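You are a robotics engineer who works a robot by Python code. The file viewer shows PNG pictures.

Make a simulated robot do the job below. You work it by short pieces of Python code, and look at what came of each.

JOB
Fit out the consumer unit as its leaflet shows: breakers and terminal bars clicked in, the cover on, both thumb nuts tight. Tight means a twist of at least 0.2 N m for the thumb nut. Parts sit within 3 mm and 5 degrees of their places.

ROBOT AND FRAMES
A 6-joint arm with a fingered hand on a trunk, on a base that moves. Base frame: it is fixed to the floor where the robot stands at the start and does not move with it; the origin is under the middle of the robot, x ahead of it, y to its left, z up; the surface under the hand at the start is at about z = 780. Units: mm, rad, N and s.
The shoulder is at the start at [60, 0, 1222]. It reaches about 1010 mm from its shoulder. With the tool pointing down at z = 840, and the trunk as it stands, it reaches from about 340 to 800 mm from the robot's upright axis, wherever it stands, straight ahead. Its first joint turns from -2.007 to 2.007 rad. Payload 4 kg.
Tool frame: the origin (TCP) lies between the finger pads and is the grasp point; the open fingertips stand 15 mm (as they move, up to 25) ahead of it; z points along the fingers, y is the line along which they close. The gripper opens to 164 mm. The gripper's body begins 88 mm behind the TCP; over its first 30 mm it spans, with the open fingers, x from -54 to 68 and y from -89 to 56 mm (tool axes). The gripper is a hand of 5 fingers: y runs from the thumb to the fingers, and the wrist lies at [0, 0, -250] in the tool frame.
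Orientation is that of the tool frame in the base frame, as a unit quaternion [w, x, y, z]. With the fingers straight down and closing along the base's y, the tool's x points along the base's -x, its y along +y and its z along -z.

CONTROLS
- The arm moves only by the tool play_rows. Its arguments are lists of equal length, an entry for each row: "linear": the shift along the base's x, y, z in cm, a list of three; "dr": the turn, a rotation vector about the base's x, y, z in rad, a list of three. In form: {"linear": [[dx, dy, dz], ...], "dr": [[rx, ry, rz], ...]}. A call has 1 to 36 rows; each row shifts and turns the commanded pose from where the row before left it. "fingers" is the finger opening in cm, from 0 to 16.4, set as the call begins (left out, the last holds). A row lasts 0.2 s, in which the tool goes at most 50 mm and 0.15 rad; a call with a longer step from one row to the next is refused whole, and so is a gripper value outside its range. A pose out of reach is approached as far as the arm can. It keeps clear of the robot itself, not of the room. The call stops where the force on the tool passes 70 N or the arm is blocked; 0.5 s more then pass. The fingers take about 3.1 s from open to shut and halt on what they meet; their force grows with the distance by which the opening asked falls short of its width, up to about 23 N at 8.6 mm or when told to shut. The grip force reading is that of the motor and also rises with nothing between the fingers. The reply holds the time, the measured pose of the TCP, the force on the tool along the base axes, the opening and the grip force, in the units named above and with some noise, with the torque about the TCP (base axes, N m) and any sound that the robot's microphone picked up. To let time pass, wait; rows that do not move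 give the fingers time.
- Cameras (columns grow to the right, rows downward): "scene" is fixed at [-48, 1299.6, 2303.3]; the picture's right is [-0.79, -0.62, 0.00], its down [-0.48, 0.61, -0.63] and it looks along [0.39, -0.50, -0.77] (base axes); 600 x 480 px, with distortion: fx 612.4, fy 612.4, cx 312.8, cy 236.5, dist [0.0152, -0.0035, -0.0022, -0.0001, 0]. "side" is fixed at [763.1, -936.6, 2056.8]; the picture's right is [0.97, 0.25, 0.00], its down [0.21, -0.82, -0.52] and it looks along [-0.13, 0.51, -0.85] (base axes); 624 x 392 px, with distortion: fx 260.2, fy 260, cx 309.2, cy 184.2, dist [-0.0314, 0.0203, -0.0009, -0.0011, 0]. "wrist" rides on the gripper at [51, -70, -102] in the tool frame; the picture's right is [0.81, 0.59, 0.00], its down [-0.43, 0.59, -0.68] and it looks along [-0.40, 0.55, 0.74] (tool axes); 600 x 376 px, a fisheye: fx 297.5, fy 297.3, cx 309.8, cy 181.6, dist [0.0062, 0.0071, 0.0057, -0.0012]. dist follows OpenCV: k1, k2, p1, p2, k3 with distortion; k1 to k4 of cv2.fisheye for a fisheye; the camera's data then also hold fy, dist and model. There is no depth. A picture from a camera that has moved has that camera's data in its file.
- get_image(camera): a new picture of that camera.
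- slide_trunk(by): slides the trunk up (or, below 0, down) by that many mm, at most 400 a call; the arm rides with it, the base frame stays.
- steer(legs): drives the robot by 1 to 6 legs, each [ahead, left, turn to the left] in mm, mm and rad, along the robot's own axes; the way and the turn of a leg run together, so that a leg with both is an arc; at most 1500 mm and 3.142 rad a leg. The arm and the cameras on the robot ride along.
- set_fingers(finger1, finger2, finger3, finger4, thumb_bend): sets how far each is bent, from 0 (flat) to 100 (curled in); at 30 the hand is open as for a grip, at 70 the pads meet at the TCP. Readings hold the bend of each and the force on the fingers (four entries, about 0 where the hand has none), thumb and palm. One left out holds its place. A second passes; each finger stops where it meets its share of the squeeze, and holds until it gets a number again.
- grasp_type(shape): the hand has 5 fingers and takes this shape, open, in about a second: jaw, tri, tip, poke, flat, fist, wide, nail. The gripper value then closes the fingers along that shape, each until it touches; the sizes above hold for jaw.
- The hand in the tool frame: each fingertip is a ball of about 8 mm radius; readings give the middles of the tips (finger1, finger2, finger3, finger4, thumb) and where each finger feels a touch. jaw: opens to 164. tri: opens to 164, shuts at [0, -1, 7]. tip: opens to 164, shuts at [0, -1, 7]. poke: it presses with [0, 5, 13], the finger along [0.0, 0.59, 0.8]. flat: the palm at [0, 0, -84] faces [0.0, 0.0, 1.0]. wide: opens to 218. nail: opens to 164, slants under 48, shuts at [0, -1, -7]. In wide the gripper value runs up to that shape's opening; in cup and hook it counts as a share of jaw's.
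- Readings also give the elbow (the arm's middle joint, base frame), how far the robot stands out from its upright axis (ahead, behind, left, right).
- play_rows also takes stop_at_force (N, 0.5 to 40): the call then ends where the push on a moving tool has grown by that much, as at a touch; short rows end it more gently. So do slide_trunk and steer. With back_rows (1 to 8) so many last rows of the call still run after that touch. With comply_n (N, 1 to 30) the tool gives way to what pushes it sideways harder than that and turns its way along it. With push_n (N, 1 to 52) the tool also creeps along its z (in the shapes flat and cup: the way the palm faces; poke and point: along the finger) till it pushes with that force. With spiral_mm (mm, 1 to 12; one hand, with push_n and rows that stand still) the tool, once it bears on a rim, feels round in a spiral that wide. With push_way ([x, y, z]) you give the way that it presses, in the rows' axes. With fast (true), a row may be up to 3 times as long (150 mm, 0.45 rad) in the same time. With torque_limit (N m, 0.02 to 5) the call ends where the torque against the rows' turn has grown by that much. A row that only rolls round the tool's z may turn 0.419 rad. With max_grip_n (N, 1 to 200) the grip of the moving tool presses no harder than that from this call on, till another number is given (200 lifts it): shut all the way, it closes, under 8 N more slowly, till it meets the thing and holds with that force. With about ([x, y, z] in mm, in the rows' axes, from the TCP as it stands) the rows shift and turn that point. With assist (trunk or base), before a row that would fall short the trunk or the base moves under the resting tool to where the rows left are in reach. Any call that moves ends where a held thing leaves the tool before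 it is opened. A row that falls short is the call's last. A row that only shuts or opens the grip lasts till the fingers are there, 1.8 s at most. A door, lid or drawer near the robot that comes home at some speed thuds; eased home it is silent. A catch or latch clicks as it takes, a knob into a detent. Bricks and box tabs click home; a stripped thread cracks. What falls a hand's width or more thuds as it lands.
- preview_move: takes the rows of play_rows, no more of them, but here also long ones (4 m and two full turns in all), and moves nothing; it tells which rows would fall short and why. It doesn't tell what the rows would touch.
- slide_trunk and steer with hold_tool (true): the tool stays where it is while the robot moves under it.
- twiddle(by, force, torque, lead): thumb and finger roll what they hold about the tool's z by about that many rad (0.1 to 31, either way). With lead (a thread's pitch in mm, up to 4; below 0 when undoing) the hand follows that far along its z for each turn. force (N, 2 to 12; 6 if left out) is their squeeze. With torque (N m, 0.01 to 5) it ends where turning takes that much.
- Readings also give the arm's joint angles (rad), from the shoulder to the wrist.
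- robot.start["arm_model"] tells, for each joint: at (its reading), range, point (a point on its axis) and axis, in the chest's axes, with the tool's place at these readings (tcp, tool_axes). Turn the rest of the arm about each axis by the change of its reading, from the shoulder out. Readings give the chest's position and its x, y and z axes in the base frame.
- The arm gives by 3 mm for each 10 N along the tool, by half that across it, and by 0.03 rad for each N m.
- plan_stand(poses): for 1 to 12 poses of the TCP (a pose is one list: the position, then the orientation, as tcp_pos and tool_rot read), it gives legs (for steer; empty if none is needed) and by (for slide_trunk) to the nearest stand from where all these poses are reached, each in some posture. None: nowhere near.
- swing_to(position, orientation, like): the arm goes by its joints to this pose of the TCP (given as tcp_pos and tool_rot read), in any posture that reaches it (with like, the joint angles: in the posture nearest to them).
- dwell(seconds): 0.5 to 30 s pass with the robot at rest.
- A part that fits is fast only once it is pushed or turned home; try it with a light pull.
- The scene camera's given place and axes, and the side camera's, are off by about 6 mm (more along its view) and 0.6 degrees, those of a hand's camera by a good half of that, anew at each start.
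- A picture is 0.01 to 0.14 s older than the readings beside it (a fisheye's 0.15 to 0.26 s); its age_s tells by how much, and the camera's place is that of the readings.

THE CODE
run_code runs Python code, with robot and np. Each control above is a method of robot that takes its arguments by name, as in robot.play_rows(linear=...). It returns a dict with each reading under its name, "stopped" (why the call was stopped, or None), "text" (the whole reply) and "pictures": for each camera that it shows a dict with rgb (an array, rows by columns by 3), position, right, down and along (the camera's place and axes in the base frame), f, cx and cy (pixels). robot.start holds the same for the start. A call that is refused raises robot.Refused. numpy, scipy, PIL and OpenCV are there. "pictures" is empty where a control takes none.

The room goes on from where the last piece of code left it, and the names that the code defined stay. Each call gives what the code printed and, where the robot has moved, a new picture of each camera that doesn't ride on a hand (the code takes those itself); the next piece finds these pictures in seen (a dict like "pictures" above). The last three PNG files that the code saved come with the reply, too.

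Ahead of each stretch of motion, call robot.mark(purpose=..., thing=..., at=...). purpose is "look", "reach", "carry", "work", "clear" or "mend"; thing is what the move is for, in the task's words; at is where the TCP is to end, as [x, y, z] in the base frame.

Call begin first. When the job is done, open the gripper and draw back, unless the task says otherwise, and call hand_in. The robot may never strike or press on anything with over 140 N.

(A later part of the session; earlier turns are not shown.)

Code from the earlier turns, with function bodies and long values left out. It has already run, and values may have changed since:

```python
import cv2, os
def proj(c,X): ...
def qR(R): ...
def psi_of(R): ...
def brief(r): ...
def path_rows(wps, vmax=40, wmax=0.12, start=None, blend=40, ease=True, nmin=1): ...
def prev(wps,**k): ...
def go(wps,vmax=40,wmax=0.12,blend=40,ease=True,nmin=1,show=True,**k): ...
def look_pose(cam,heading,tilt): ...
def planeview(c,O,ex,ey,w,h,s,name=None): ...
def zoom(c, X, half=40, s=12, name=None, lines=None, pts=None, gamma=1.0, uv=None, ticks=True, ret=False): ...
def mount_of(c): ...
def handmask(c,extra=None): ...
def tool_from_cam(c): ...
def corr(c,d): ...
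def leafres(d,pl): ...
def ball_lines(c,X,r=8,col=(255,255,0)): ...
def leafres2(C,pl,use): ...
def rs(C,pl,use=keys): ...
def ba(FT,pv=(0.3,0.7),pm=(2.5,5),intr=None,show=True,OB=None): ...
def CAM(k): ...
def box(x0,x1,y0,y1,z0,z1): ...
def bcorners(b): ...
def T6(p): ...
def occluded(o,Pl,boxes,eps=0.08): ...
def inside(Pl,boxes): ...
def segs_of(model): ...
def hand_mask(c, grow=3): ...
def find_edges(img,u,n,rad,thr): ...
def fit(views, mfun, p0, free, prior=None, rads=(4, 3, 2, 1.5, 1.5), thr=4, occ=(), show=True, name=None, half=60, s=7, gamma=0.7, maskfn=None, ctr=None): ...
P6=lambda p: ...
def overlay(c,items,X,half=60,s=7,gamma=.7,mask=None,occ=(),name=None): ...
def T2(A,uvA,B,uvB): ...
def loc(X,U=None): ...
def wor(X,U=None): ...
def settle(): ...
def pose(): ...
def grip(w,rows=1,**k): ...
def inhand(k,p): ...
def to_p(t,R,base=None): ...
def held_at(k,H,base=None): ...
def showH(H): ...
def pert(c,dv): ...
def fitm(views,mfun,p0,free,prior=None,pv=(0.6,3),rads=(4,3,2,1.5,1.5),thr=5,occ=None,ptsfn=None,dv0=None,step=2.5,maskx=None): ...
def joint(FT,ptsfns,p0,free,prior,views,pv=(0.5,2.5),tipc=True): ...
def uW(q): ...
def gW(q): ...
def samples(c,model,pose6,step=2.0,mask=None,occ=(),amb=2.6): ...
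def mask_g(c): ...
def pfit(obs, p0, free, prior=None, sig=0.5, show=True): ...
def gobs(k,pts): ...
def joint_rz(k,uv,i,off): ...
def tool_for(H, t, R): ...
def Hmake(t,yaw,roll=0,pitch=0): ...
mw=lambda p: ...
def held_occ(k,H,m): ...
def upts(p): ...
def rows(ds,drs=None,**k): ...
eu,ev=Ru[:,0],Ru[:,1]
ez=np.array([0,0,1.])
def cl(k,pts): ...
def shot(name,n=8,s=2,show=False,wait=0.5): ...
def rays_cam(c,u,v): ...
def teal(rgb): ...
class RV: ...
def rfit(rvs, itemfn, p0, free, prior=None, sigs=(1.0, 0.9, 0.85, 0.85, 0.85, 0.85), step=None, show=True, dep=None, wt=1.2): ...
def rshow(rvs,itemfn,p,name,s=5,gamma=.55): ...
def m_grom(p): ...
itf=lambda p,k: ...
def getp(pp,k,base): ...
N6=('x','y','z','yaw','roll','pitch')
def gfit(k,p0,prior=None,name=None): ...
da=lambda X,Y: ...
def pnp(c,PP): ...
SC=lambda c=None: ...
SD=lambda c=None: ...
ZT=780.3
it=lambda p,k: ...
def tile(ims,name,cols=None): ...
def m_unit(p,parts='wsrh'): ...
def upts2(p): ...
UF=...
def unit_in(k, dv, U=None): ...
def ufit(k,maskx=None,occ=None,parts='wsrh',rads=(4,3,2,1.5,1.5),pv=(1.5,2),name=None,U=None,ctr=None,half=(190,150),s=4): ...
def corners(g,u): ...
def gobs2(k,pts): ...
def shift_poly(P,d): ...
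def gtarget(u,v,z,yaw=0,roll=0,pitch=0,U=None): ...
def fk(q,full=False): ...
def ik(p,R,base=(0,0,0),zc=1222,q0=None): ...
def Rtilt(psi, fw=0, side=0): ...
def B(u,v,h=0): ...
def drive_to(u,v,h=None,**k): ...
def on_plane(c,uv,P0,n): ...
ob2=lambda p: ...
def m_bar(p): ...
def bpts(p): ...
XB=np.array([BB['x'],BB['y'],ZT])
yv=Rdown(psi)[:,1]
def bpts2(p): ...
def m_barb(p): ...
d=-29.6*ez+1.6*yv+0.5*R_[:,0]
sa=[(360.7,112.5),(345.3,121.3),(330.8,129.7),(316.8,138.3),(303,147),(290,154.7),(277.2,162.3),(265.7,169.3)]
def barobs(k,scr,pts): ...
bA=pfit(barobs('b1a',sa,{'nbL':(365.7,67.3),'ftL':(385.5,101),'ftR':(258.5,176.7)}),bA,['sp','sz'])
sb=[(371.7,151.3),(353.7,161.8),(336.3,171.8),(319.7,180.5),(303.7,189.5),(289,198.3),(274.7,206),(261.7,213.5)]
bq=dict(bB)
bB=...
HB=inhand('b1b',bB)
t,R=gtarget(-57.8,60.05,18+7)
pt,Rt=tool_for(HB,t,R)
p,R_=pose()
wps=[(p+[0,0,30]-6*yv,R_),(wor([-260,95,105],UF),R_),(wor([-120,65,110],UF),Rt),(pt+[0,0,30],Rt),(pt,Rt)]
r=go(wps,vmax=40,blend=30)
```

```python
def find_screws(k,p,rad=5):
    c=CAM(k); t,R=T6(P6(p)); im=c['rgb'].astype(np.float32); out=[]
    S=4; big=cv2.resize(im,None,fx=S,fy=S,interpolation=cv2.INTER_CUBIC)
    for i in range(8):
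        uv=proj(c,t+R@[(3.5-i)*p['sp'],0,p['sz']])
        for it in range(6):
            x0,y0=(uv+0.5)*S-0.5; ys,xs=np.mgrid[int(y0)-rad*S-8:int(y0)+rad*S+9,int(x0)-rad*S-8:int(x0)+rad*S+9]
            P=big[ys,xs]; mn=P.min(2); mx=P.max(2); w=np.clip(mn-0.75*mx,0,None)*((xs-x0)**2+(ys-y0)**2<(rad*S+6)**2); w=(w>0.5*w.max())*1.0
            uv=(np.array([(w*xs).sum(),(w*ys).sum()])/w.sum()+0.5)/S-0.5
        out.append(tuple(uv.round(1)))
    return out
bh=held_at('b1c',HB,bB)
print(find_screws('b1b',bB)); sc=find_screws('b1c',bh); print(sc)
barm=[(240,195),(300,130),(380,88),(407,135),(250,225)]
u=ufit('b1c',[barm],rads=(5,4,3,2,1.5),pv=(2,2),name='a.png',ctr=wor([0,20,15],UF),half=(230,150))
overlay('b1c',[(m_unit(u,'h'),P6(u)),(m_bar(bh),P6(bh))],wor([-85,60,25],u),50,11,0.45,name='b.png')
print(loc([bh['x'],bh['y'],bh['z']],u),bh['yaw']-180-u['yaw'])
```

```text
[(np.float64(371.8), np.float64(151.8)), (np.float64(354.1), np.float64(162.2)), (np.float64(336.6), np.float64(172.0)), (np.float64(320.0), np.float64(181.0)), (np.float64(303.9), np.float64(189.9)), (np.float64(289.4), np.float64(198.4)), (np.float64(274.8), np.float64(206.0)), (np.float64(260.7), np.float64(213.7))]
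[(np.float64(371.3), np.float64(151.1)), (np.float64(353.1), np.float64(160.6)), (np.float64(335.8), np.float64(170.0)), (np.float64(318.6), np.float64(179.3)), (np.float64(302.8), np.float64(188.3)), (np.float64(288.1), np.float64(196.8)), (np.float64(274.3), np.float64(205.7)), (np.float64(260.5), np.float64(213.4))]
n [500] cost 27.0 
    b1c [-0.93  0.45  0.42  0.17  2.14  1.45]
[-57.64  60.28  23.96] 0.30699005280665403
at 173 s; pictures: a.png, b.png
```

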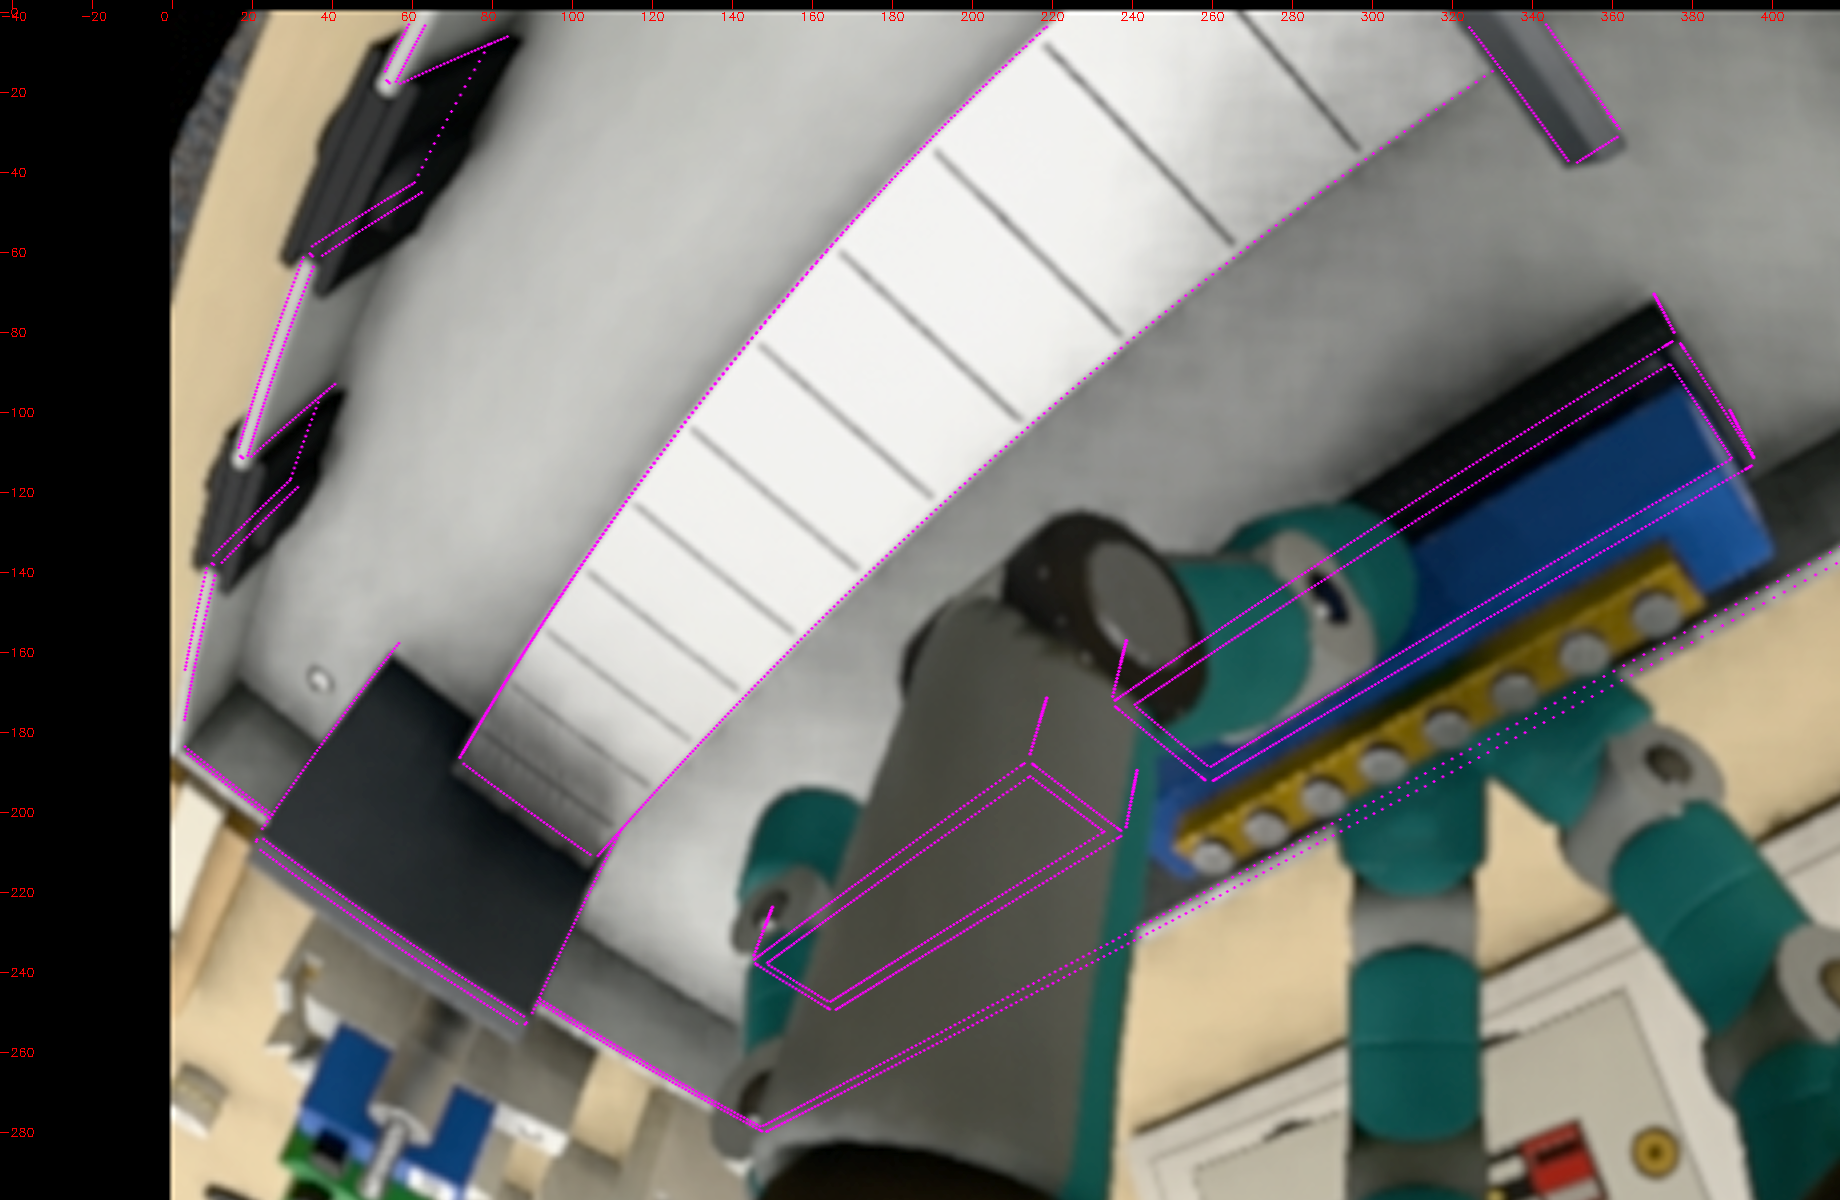

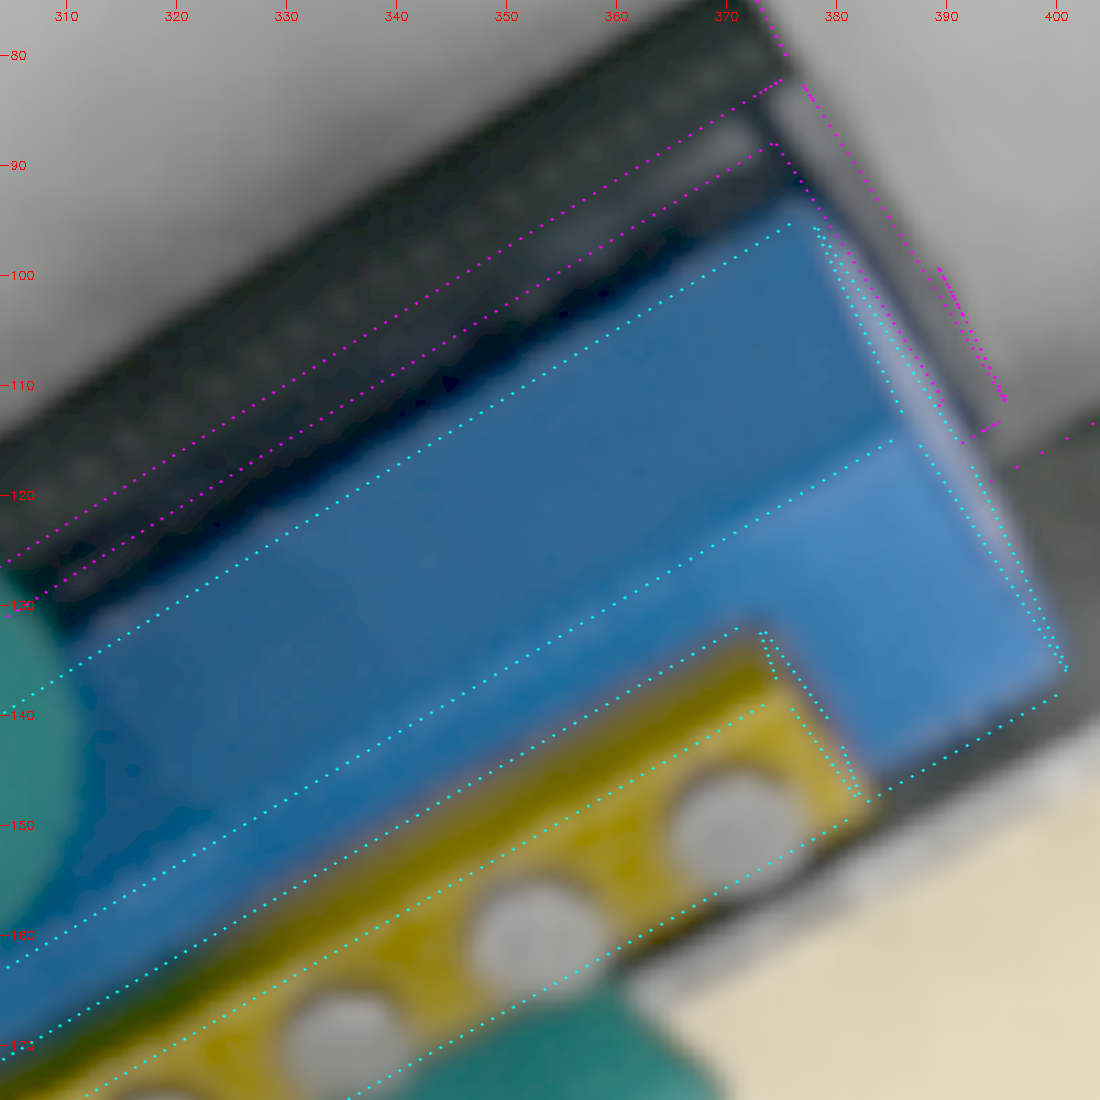

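```python
r=rows([0.6*ev-2.5*ez,-2.5*ez]+[-1.5*ez]*5,stop_at_force=3)
shot('b1d',wait=0)
u=ufit('b1d',[barm],rads=(4,3,2,1.5),pv=(2,2))
bh=held_at('b1d',HB,bB)
overlay('b1d',[(m_unit(u,'h'),P6(u)),(m_bar(bh),P6(bh))],wor([-85,60,20],u),50,11,0.45,name='b.png')
print(loc([bh['x'],bh['y'],bh['z']],u),bh['yaw']-180-u['yaw'])
```

```text
t 174.7 tcp [633.6 111.2 816.9] psi -104.8 z [ 0.03 -0.   -1.  ] F [ 2.  -1.5  0. ] M [-0.02 -0.05  0.01] open 11.5 grip 15.0 ff [0.0, 8.9, 9.7, 0.0, 15.7, 0.1] stop stopped in row 6: the force on the tool changed by as much as was asked; the commanded pose now lies on the row's line, as far along as the tool got
   >> touch: [-, [7.9, 5.0, 6.2], [-8.2, 5.8, 6.0], -, [-0.1, -9.2, 6.1]] | joints allow a turn about the tool's z of: [3.142, -2.793] | stopped in row 6: the force on the tool changed by as much as was asked; the commanded pose now lies on the row's line, as far along as the tool got
b1d rest tcp [634.39 111.64 815.49] psi -104.81 z [27.7 -0.8]
n [496] cost 24.6 
    b1d [-0.79  0.12  0.82 -0.13  1.33  0.56]
[-57.56  61.75  16.99] 0.31086351941462453
at 175 s; pictures: scene, side, b.png
```

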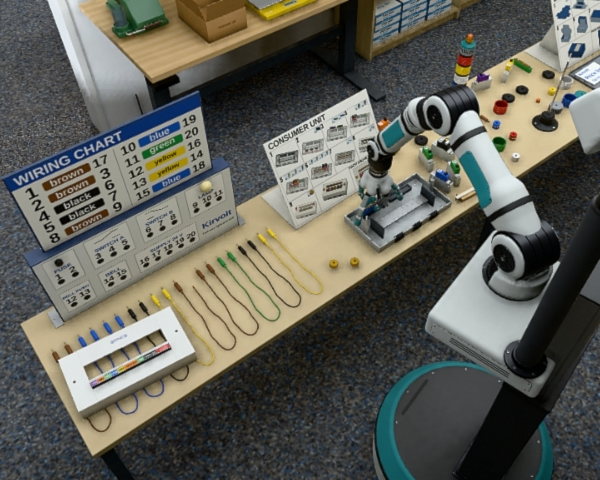

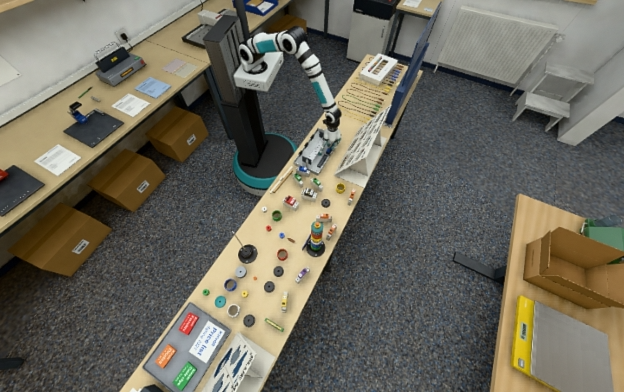

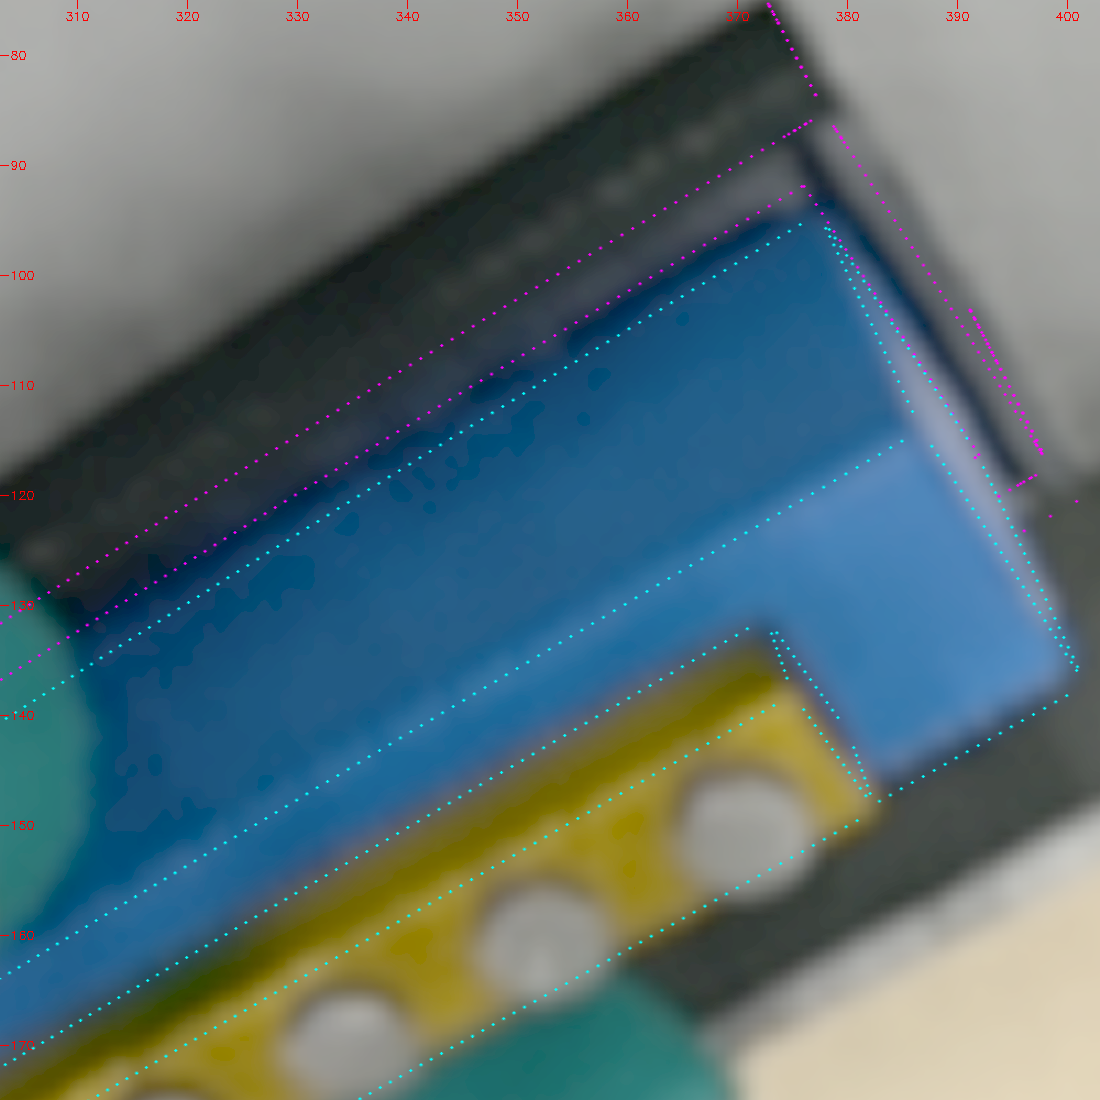

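```python
r=rows([0.7*ev-1.2*ez]+[-1.2*ez]*6,stop_at_force=9)
shot('b1e',wait=0)
u=ufit('b1e',[barm],rads=(4,3,2,1.5),pv=(2,2))
bh=held_at('b1e',HB,bB)
overlay('b1e',[(m_unit(u,'h'),P6(u)),(m_bar(bh),P6(bh))],wor([-85,60,20],u),50,11,0.45,name='b.png')
print(loc([bh['x'],bh['y'],bh['z']],u),bh['yaw']-180-u['yaw'])
```

```text
t 176.6 tcp [633.8 111.1 814.5] psi -104.8 z [ 0.03 -0.   -1.  ] F [ 1.8 -1.   1.9] M [ 0.   -0.04 -0.04] open 12.0 grip 15.8 ff [0.0, 9.5, 10.0, 0.0, 17.5, 0.0] stop stopped in row 7: the force on the tool changed by as much as was asked; the commanded pose now lies on the row's line, as far along as the tool got
   >> touch: [-, [7.3, 4.7, 5.9], [-7.6, 4.7, 6.2], -, [-0.3, -9.1, 6.5]] | joints allow a turn about the tool's z of: [3.142, -2.793] | stopped in row 7: the force on the tool changed by as much as was asked; the commanded pose now lies on the row's line, as far along as the tool got
b1e rest tcp [633.34 110.84 813.3 ] psi -104.77 z [26.8 -0.1]
n [492] cost 22.4 
    b1e [ 0.15 -0.43  1.23  0.14  1.6   0.27]
[-56.17  61.96  15.23] 0.32308840056792576
at 177 s; pictures: scene, side, b.png
```

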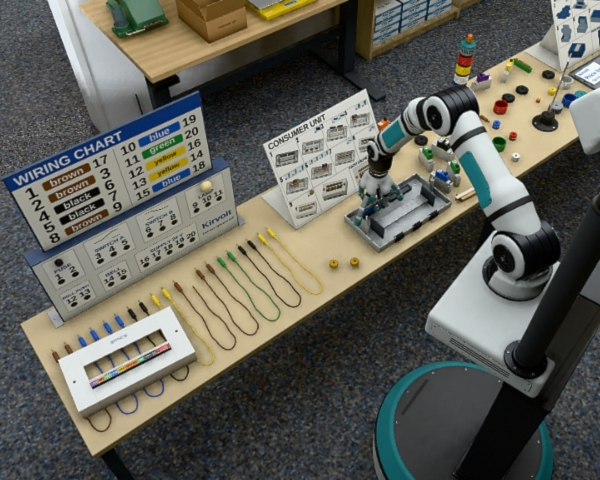

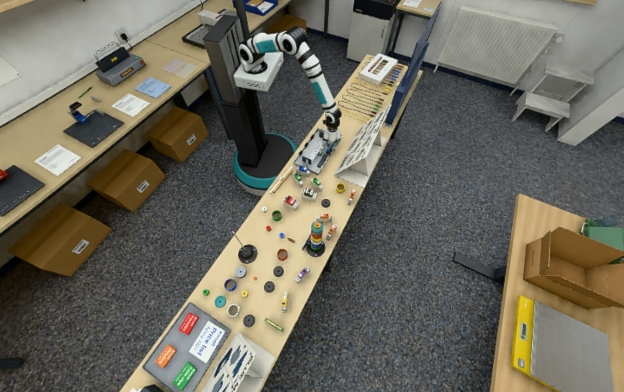

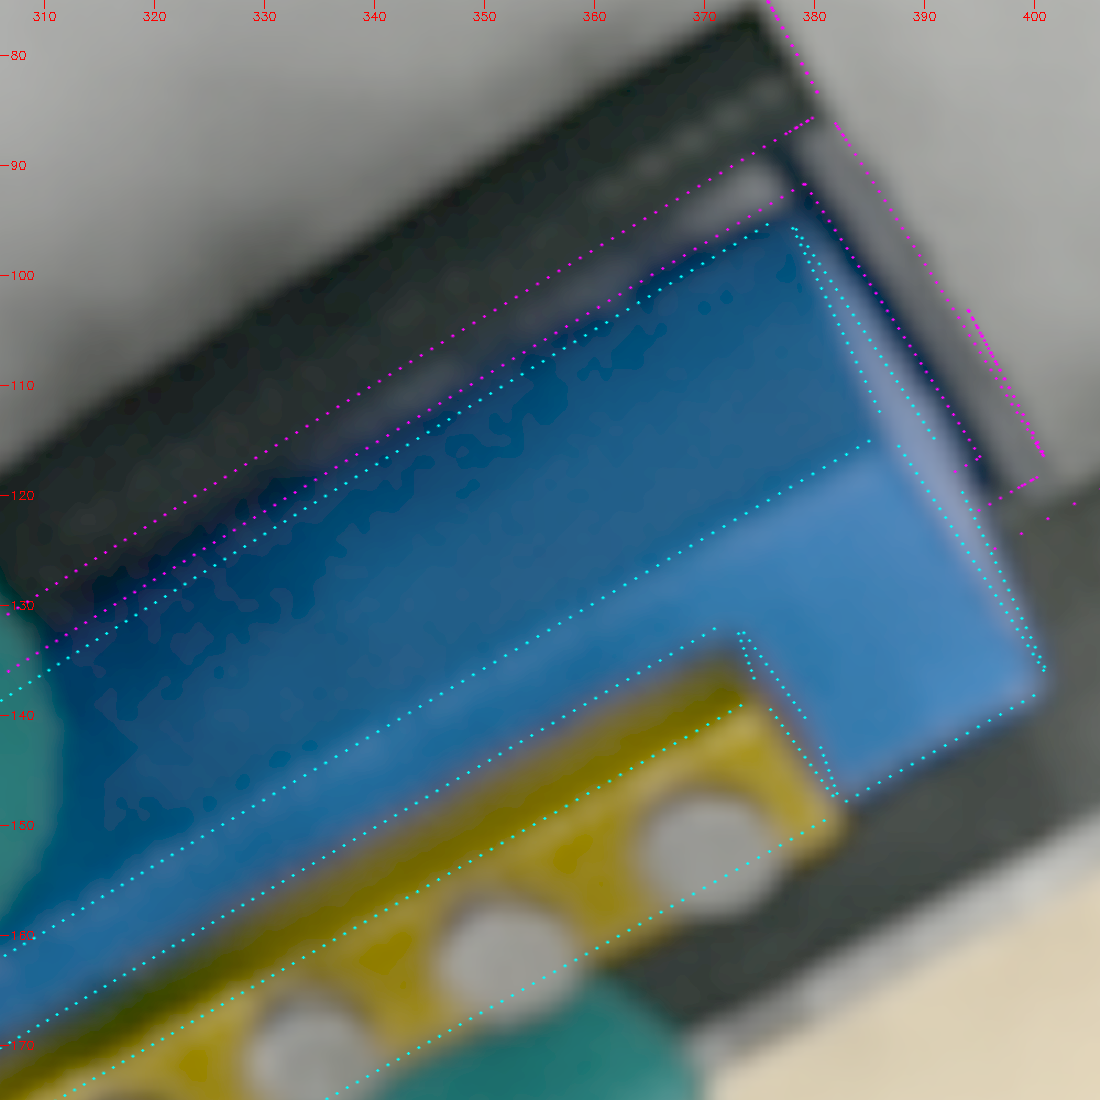

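```python
robot.mark(purpose='work', thing='click the blue terminal bar into the left holder', at=(pose()[0]-[0,0,4]).tolist())
r=rows([[0,0,0]]*7,push_n=14,push_way=[0,0,-1],comply_n=1.5)
print(r['text'][-400:])
shot('b1f',wait=0)
u=ufit('b1f',[barm],rads=(4,3,2,1.5),pv=(2,2))
bh=held_at('b1f',HB,bB)
overlay('b1f',[(m_unit(u,'h'),P6(u)),(m_bar(bh),P6(bh))],wor([-70,60,20],u),90,6,0.45,name='b.png')
print(loc([bh['x'],bh['y'],bh['z']],u),bh['yaw']-180-u['yaw'])
```

```text
t 178.2 tcp [635.3 110.5 812.3] psi -104.8 z [ 0.04 -0.   -1.  ] F [-0.6 -0.6 12.5] M [-0.04 -0.12  0.02] open 13.1 grip 19.1 ff [0.1, 18.4, 16.3, 0.0, 20.0, 0.0] stop None
   >> mean force: [-0.57, -0.2, 11.67] | touch: [-, [6.6, 7.3, 7.6], [-6.8, 7.2, 6.6], -, [0.1, -10.3, 5.9]] | joints allow a turn about the tool's z of: [3.142, -2.793]
t angles: [0.407, 0.993, 0.0, 1.576, 0.023, 0.538, -0.169]
elbow: [395.4, 212.0, 1379.6]
joints allow a turn about the tool's z of: [3.142, -2.793]
trunk travel left (down, up): [-750.0, 240.0]
robot x, y, heading: [42.8, 336.9, -0.003]
stands out: [648.0, 333.0, 311.0, 317.0]
chest position: [43.2, 338.0, 1222.3]
chest axes: [[1.0, -0.0018, -0.0009], [0.0018, 1.0, -0.0002], [0.0009, 0.0002, 1.0]]
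b1f rest tcp [634.28 111.06 813.01] psi -104.78 z [37.2 -4.9]
n [491] cost 22.9 
    b1f [-0.49 -0.25  0.46 -0.15  1.75  0.44]
[-56.6   62.31  14.16] 0.31675441838225993
at 178 s; pictures: scene, side, b.png
```

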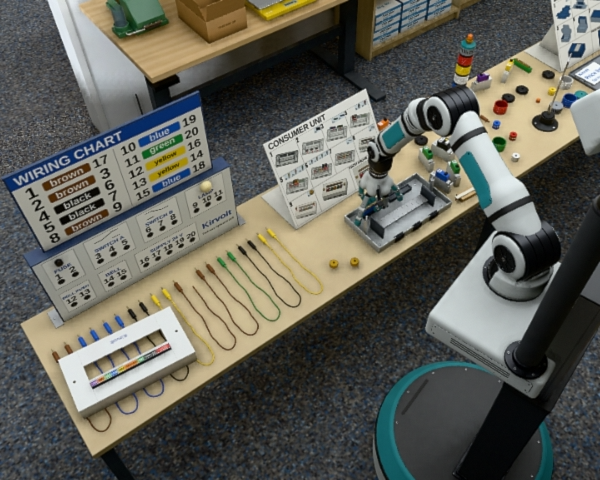

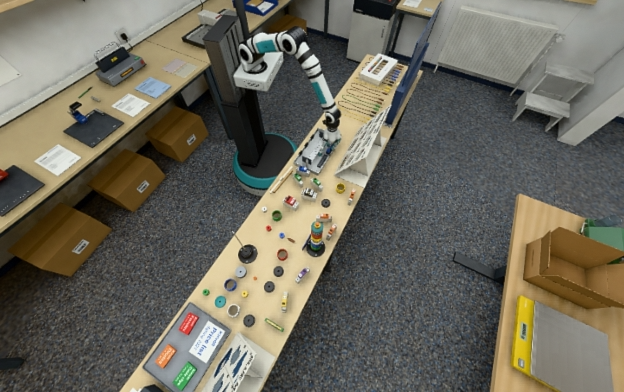

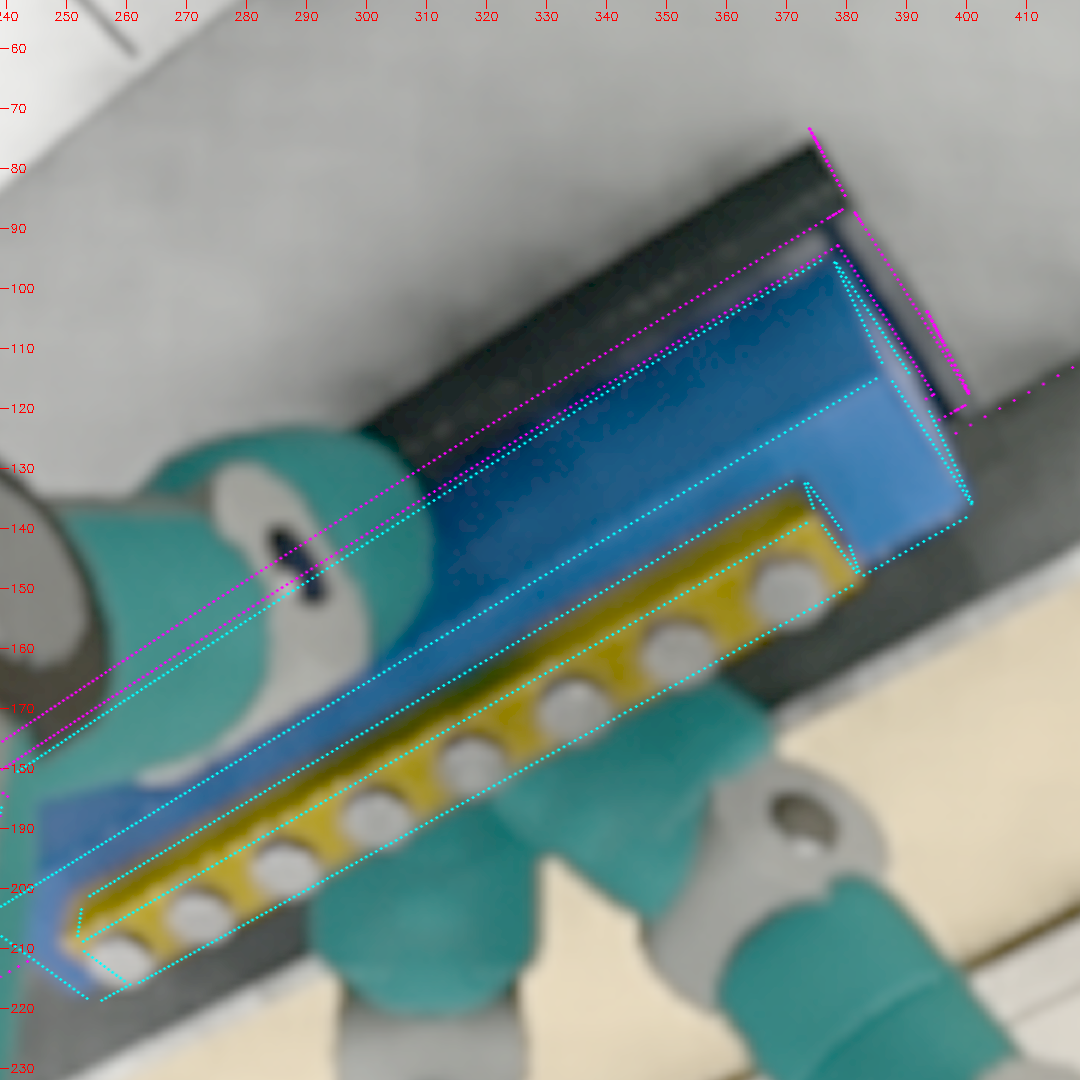

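```python
r=rows([[0,0,0]]*6,push_n=24,push_way=[0,0,-1],comply_n=3)
print([l for l in r['text'].split('\n') if not any(l.startswith(k) for k in ('joint','elbow','trunk','robot','stands','chest'))])
shot('b1g',wait=0)
u=ufit('b1g',[barm],rads=(4,3,2,1.5),pv=(2,2))
bh=held_at('b1g',HB,bB)
overlay('b1g',[(m_unit(u,'h'),P6(u)),(m_bar(bh),P6(bh))],wor([-70,60,20],u),90,6,0.45,name='b.png')
print(loc([bh['x'],bh['y'],bh['z']],u),bh['yaw']-180-u['yaw'])
```

```text
t 179.8 tcp [635.7 110.6 811.9] psi -104.8 z [ 0.04 -0.01 -1.  ] F [-2.7 -1.2 24.4] M [-0.05 -0.16  0.01] open 13.3 grip 19.2 ff [0.0, 24.0, 22.3, 0.0, 24.8, 0.1] stop None
   >> mean force: [-2.08, -0.76, 21.86] | touch: [-, [5.7, 7.3, 7.5], [-7.5, 7.6, 8.0], -, [-0.2, -9.9, 7.4]] | joints allow a turn about the tool's z of: [3.142, -2.793]
['time_s: 179.8', 'tcp_pos: [635.7, 110.6, 811.9]', 'tool_rot: [0.016, 0.792, 0.61, 0.015]', 'wrist_force: [-2.7, -1.2, 24.4]', 'mean force: [-2.08, -0.76, 21.86]', 'moment: [-0.05, -0.16, 0.01]', 'opening: 13.3', 'grip_force: 19.2', 'shape: tip', 'bend: [27.0, 69.0, 69.0, 27.0, 66.0]', 'finger forces: [0.0, 24.0, 22.3, 0.0, 24.8, 0.1]', 'fingertips: [[88.8, -29.2, 5.1], [5.6, 8.4, 5.6], [-7.5, 9.0, 4.9], [-89.1, -29.6, 5.2], [-0.7, -14.7, 6.0]]', 'touch: [-, [5.7, 7.3, 7.5], [-7.5, 7.6, 8.0], -, [-0.2, -9.9, 7.4]]']
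b1g rest tcp [634.67 110.94 813.11] psi -104.80 z [43.5 -6.8]
n [501] cost 23.7 
    b1g [-0.49 -0.11  0.07 -0.    1.65  0.97]
[-56.7   62.84  13.89] 0.3131428429231704
at 180 s; pictures: scene, side, b.png
```

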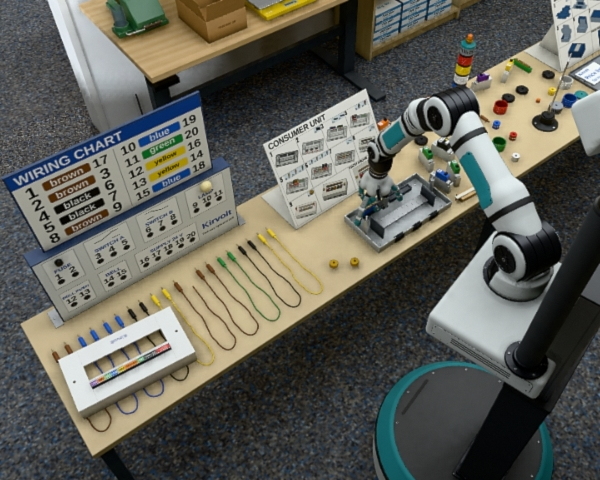

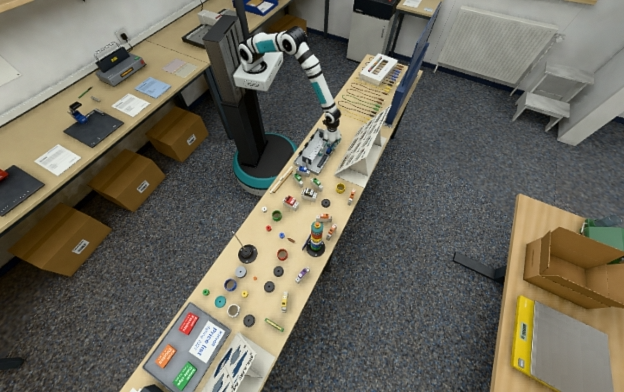

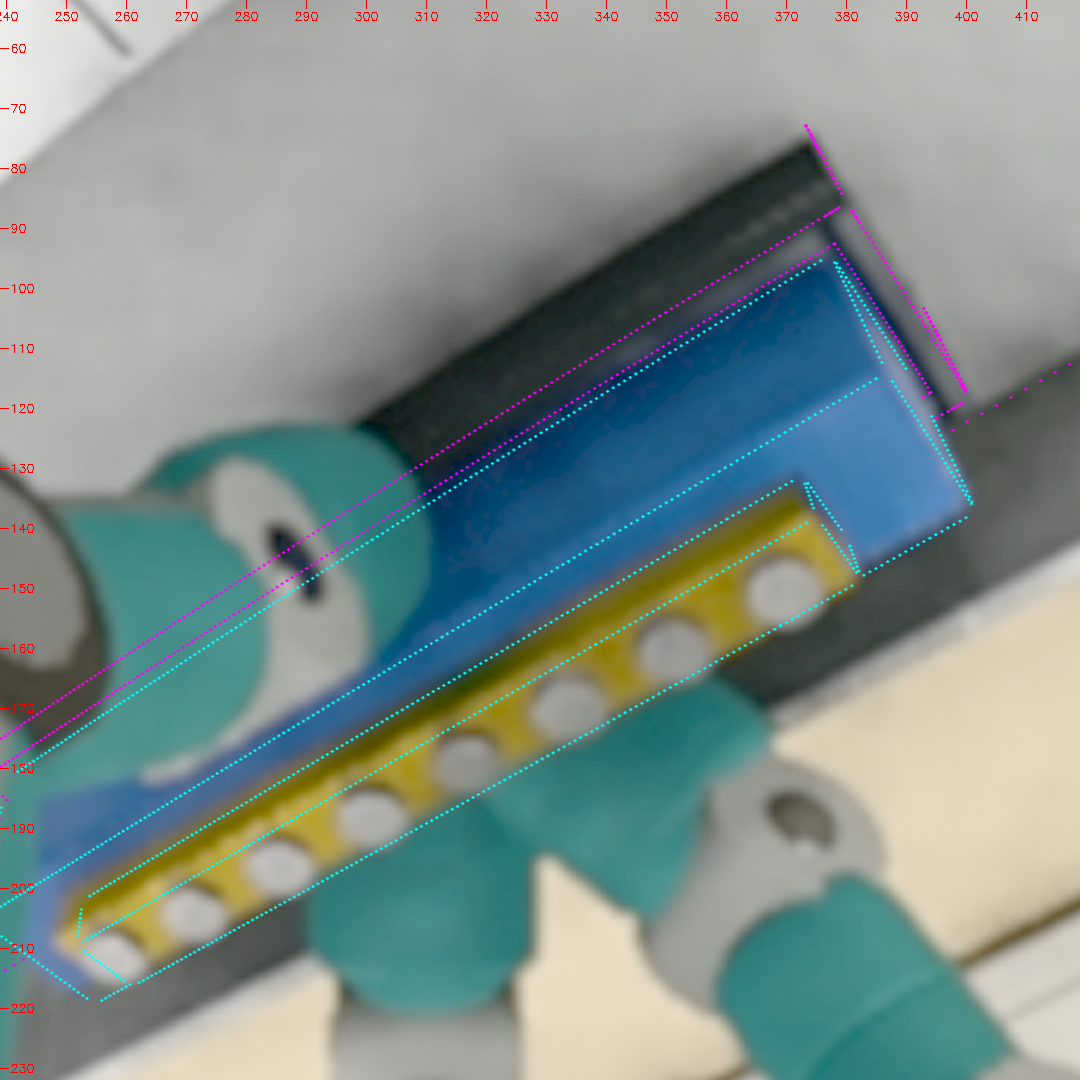

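```python
r=rows([3.5*ez,3.0*ez])
r=rows([0.5*ez-1.0*ev,0.5*ez-0.8*ev,1.5*ez,3*ez,6*ez,8*ez+1.5*ev],fingers=2.1)
shot('b1h',wait=0.5)
u=ufit('b1h',[barm],rads=(4,3,2,1.5),pv=(2,2))
t,R=gtarget(-57.8,60.05,14,U=u); bh=to_p(t,R,bB)
overlay('b1h',[(m_unit(u,'h'),P6(u)),(m_bar(bh),P6(bh))],wor([-70,60,20],u),90,6,0.45,name='b.png')
```

```text
t 180.4 tcp [635.4 110.7 812.2] psi -104.8 z [ 0.04 -0.01 -1.  ] F [-1.1 -0.6 11. ] M [-0.04 -0.07  0.01] open 12.9 grip 18.9 ff [0.0, 18.1, 17.3, 0.1, 20.6, 0.0] stop None
   >> touch: [-, [6.1, 7.1, 7.0], [-6.2, 5.6, 7.0], -, [0.4, -9.8, 6.3]] | joints allow a turn about the tool's z of: [3.142, -2.793]
t 182.1 tcp [633.  110.7 827.1] psi -104.9 z [ 0.03 -0.   -1.  ] F [-0.5 -0.4 -0.1] M [-0.02 -0.01 -0.01] open 20.2 grip 0.0 ff [0.1, 0.0, 0.0, 0.1, 0.0, 0.0] stop None
   >> joints allow a turn about the tool's z of: [3.142, -2.793]
t 182.6 tcp [632.5 110.8 827.3] psi -104.9 z [ 0.03 -0.   -1.  ] F [-0.6 -0.6  0.3] M [-0.02  0.01  0.01] open 19.8 grip 0.1 ff [0.0, 0.0, 0.0, 0.2, 0.0, 0.0] stop None
   >> mean force: [-0.01, -0.26, -0.15]
b1h rest tcp [632.29 112.17 828.77] psi -104.80 z [31.6 -1.6]
n [481] cost 26.2 
    b1h [ 0.14 -0.36  0.14  0.96  1.51  1.58]
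at 183 s; pictures: scene, side, b.png
```

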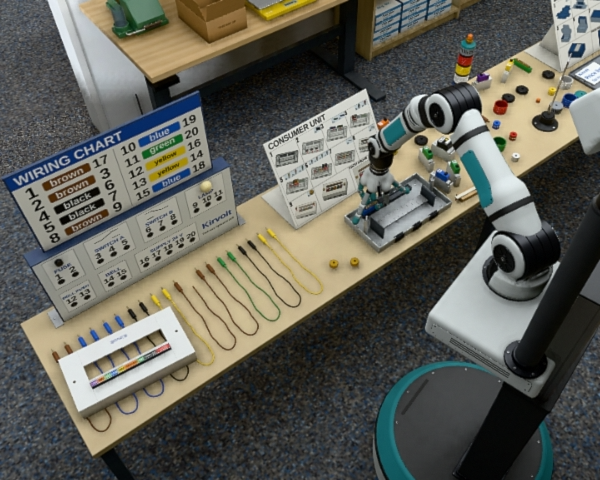

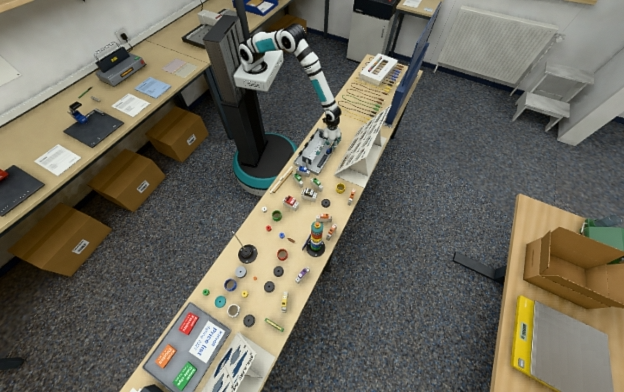

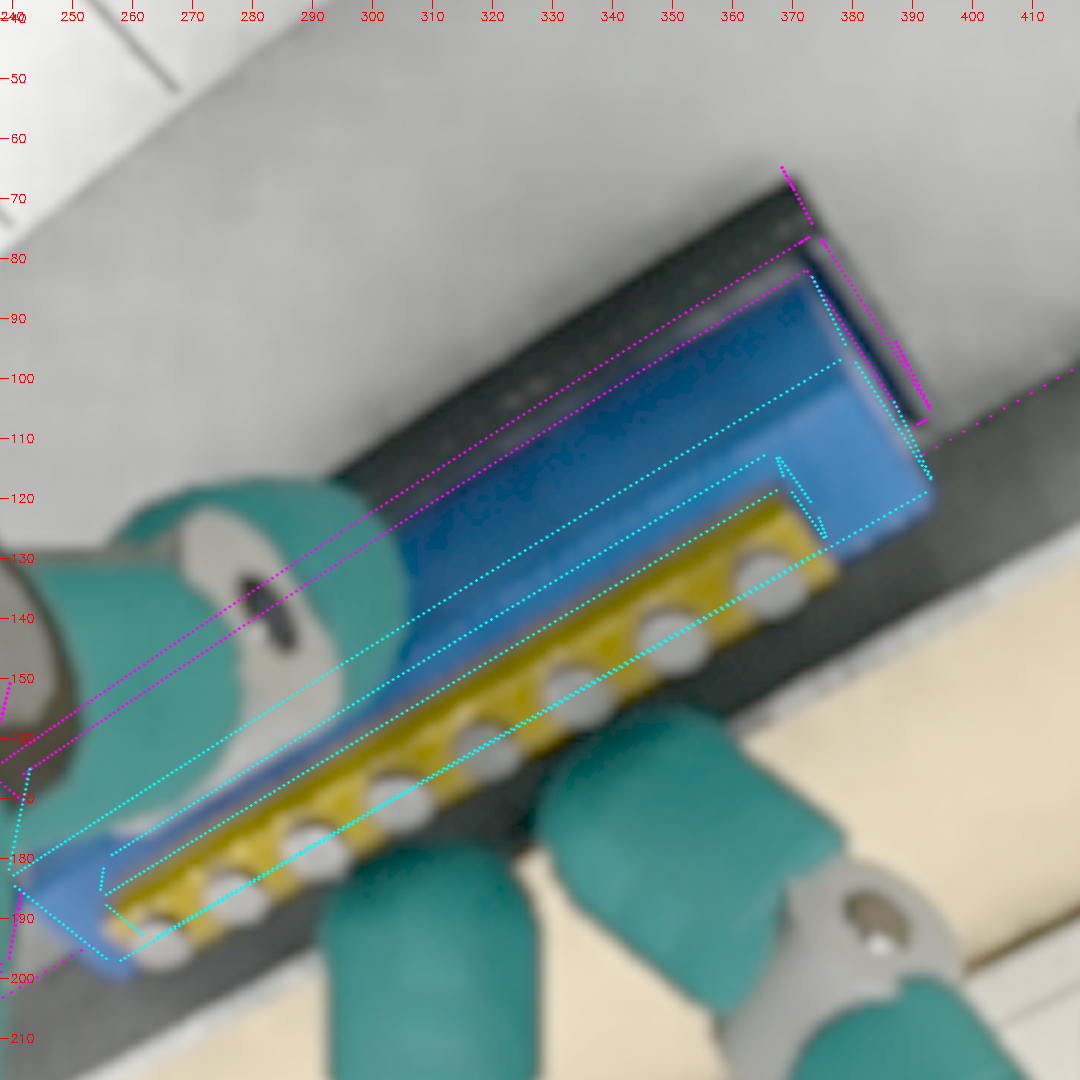

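```python
bq=dict(bA); bq.update({k:bh[k] for k in N6}); bq['z']+=3
sh=find_screws('b1h',bq); print(np.array(sh).tolist())
bq=pfit(barobs('b1h',sh,{'ftL':(393.7,119.3),'ntL':(379.3,100),'ftR':(258,201),'ntR':(240,186)}),bq,['x','y','z','yaw','pitch'],prior=dict(pitch=1))
print(loc([bq['x'],bq['y'],bq['z']],u),bq['yaw']-180-u['yaw'], loc(pose()[0],u))
```

```text
[[366.2, 134.4], [350.0, 143.8], [334.0, 153.1], [319.4, 162.5], [304.8, 170.8], [290.8, 179.0], [277.5, 186.8], [264.2, 194.6]]
pfit x=633.18(0.23) y=112.19(0.35) z=797.26(0.43) yaw=76.72(0.29) pitch=-0.47(0.39) res [0.3, -0.8, 0.0, -0.5, 0.1, -0.4, -0.6, -0.7, -0.6, -0.3, -0.5, -0.2, -0.4, -0.2, 0.5, -0.5, 0.6, 2.5, -0.0, -0.4, 0.7, 0.4, 0.3, 1.4]
[-58.21  59.97  17.67] 0.9280349782805217 [-58.04  59.12  49.18]
at 183 s; pictures: none, as the robot has not moved
```

```python
r=rows([6*ez+0.3*ev,5*ez])
r=rows([0*ez,-2*ez],fingers=0.1)
print(r['fingertips'])
r=rows([-2*ez]*14,stop_at_force=30)
print([l for l in r['text'].split('\n') if not any(l.startswith(k) for k in ('joint','elbow','trunk','robot','stands','chest'))])
shot('b1i',wait=0)
u=ufit('b1i',[barm],rads=(4,3,2,1.5),pv=(2,2))
t,R=gtarget(-58,60.05,17.7,U=u); bh=to_p(t,R,bA)
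overlay('b1i',[(m_unit(u,'h'),P6(u)),(m_bar(bh),P6(bh))],wor([-70,60,20],u),90,6,0.45,name='b.png')
print(loc(pose()[0],u))
```

```text
t 183.5 tcp [632.6 111.9 839.3] psi -104.9 z [ 0.03 -0.   -1.  ] F [ 0.7  0.2 -0.3] M [ 0.05 -0.02  0.02] open 20.0 grip 0.0 ff [0.0, 0.0, 0.0, 0.1, 0.0, 0.0] stop None
   >> joints allow a turn about the tool's z of: [3.142, -2.793]
t 185.0 tcp [633.5 111.3 836.1] psi -104.9 z [ 0.03 -0.   -1.  ] F [ 0.4 -0.3  0.4] M [ 0.01 -0.03 -0.02] open 0.0 grip 23.2 ff [0.0, 0.1, 0.0, 0.0, 0.0, 0.0] stop None
   >> joints allow a turn about the tool's z of: [3.142, -2.793]
[[102.9, -33.6, -2.2], [6.1, 5.3, 7.9], [-5.4, 6.0, 7.6], [-105.5, -34.4, -6.6], [-0.2, -2.0, 5.0]]
t 187.4 tcp [636.3 111.4 833.4] psi -104.9 z [ 0.03 -0.   -1.  ] F [-0.7  0.1  5.8] M [-0.02  0.01  0.05] open 0.0 grip 22.7 ff [0.0, 0.0, 0.1, 0.0, 0.1, 0.1] stop stopped in row 10: the force on the tool changed by as much as was asked; the commanded pose now lies on the row's line, as far along as the tool got
   >> joints allow a turn about the tool's z of: [3.142, -2.793] | heard: snap | stopped in row 10: the force on the tool changed by as much as was asked; the commanded pose now lies on the row's line, as far along as the tool got
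['time_s: 187.4', 'tcp_pos: [636.3, 111.4, 833.4]', 'tool_rot: [0.011, 0.793, 0.61, 0.012]', 'wrist_force: [-0.7, 0.1, 5.8]', 'moment: [-0.02, 0.01, 0.05]', 'opening: 0.0', 'grip_force: 22.7', 'shape: tip', 'bend: [28.0, 69.0, 69.0, 27.0, 70.0]', 'finger forces: [0.0, 0.0, 0.1, 0.0, 0.1, 0.1]', 'fingertips: [[88.9, -28.3, 5.3], [6.1, 5.3, 7.9], [-5.4, 6.0, 7.6], [-89.1, -28.5, 5.8], [0.2, -1.5, 4.4]]', 'heard: snap', "stopped in row 10: the force on the tool changed by as much as was asked; the commanded pose now lies on the row's line, as far along as the tool got"]
b1i rest tcp [634.1  111.24 834.29] psi -104.91 z [32.9 -0.8]
n [465] cost 23.3 
    b1i [ 0.09 -0.87  1.15  0.49  0.98  2.02]
[-57.18  61.19  55.67]
at 187 s; pictures: scene, side, b.png
```

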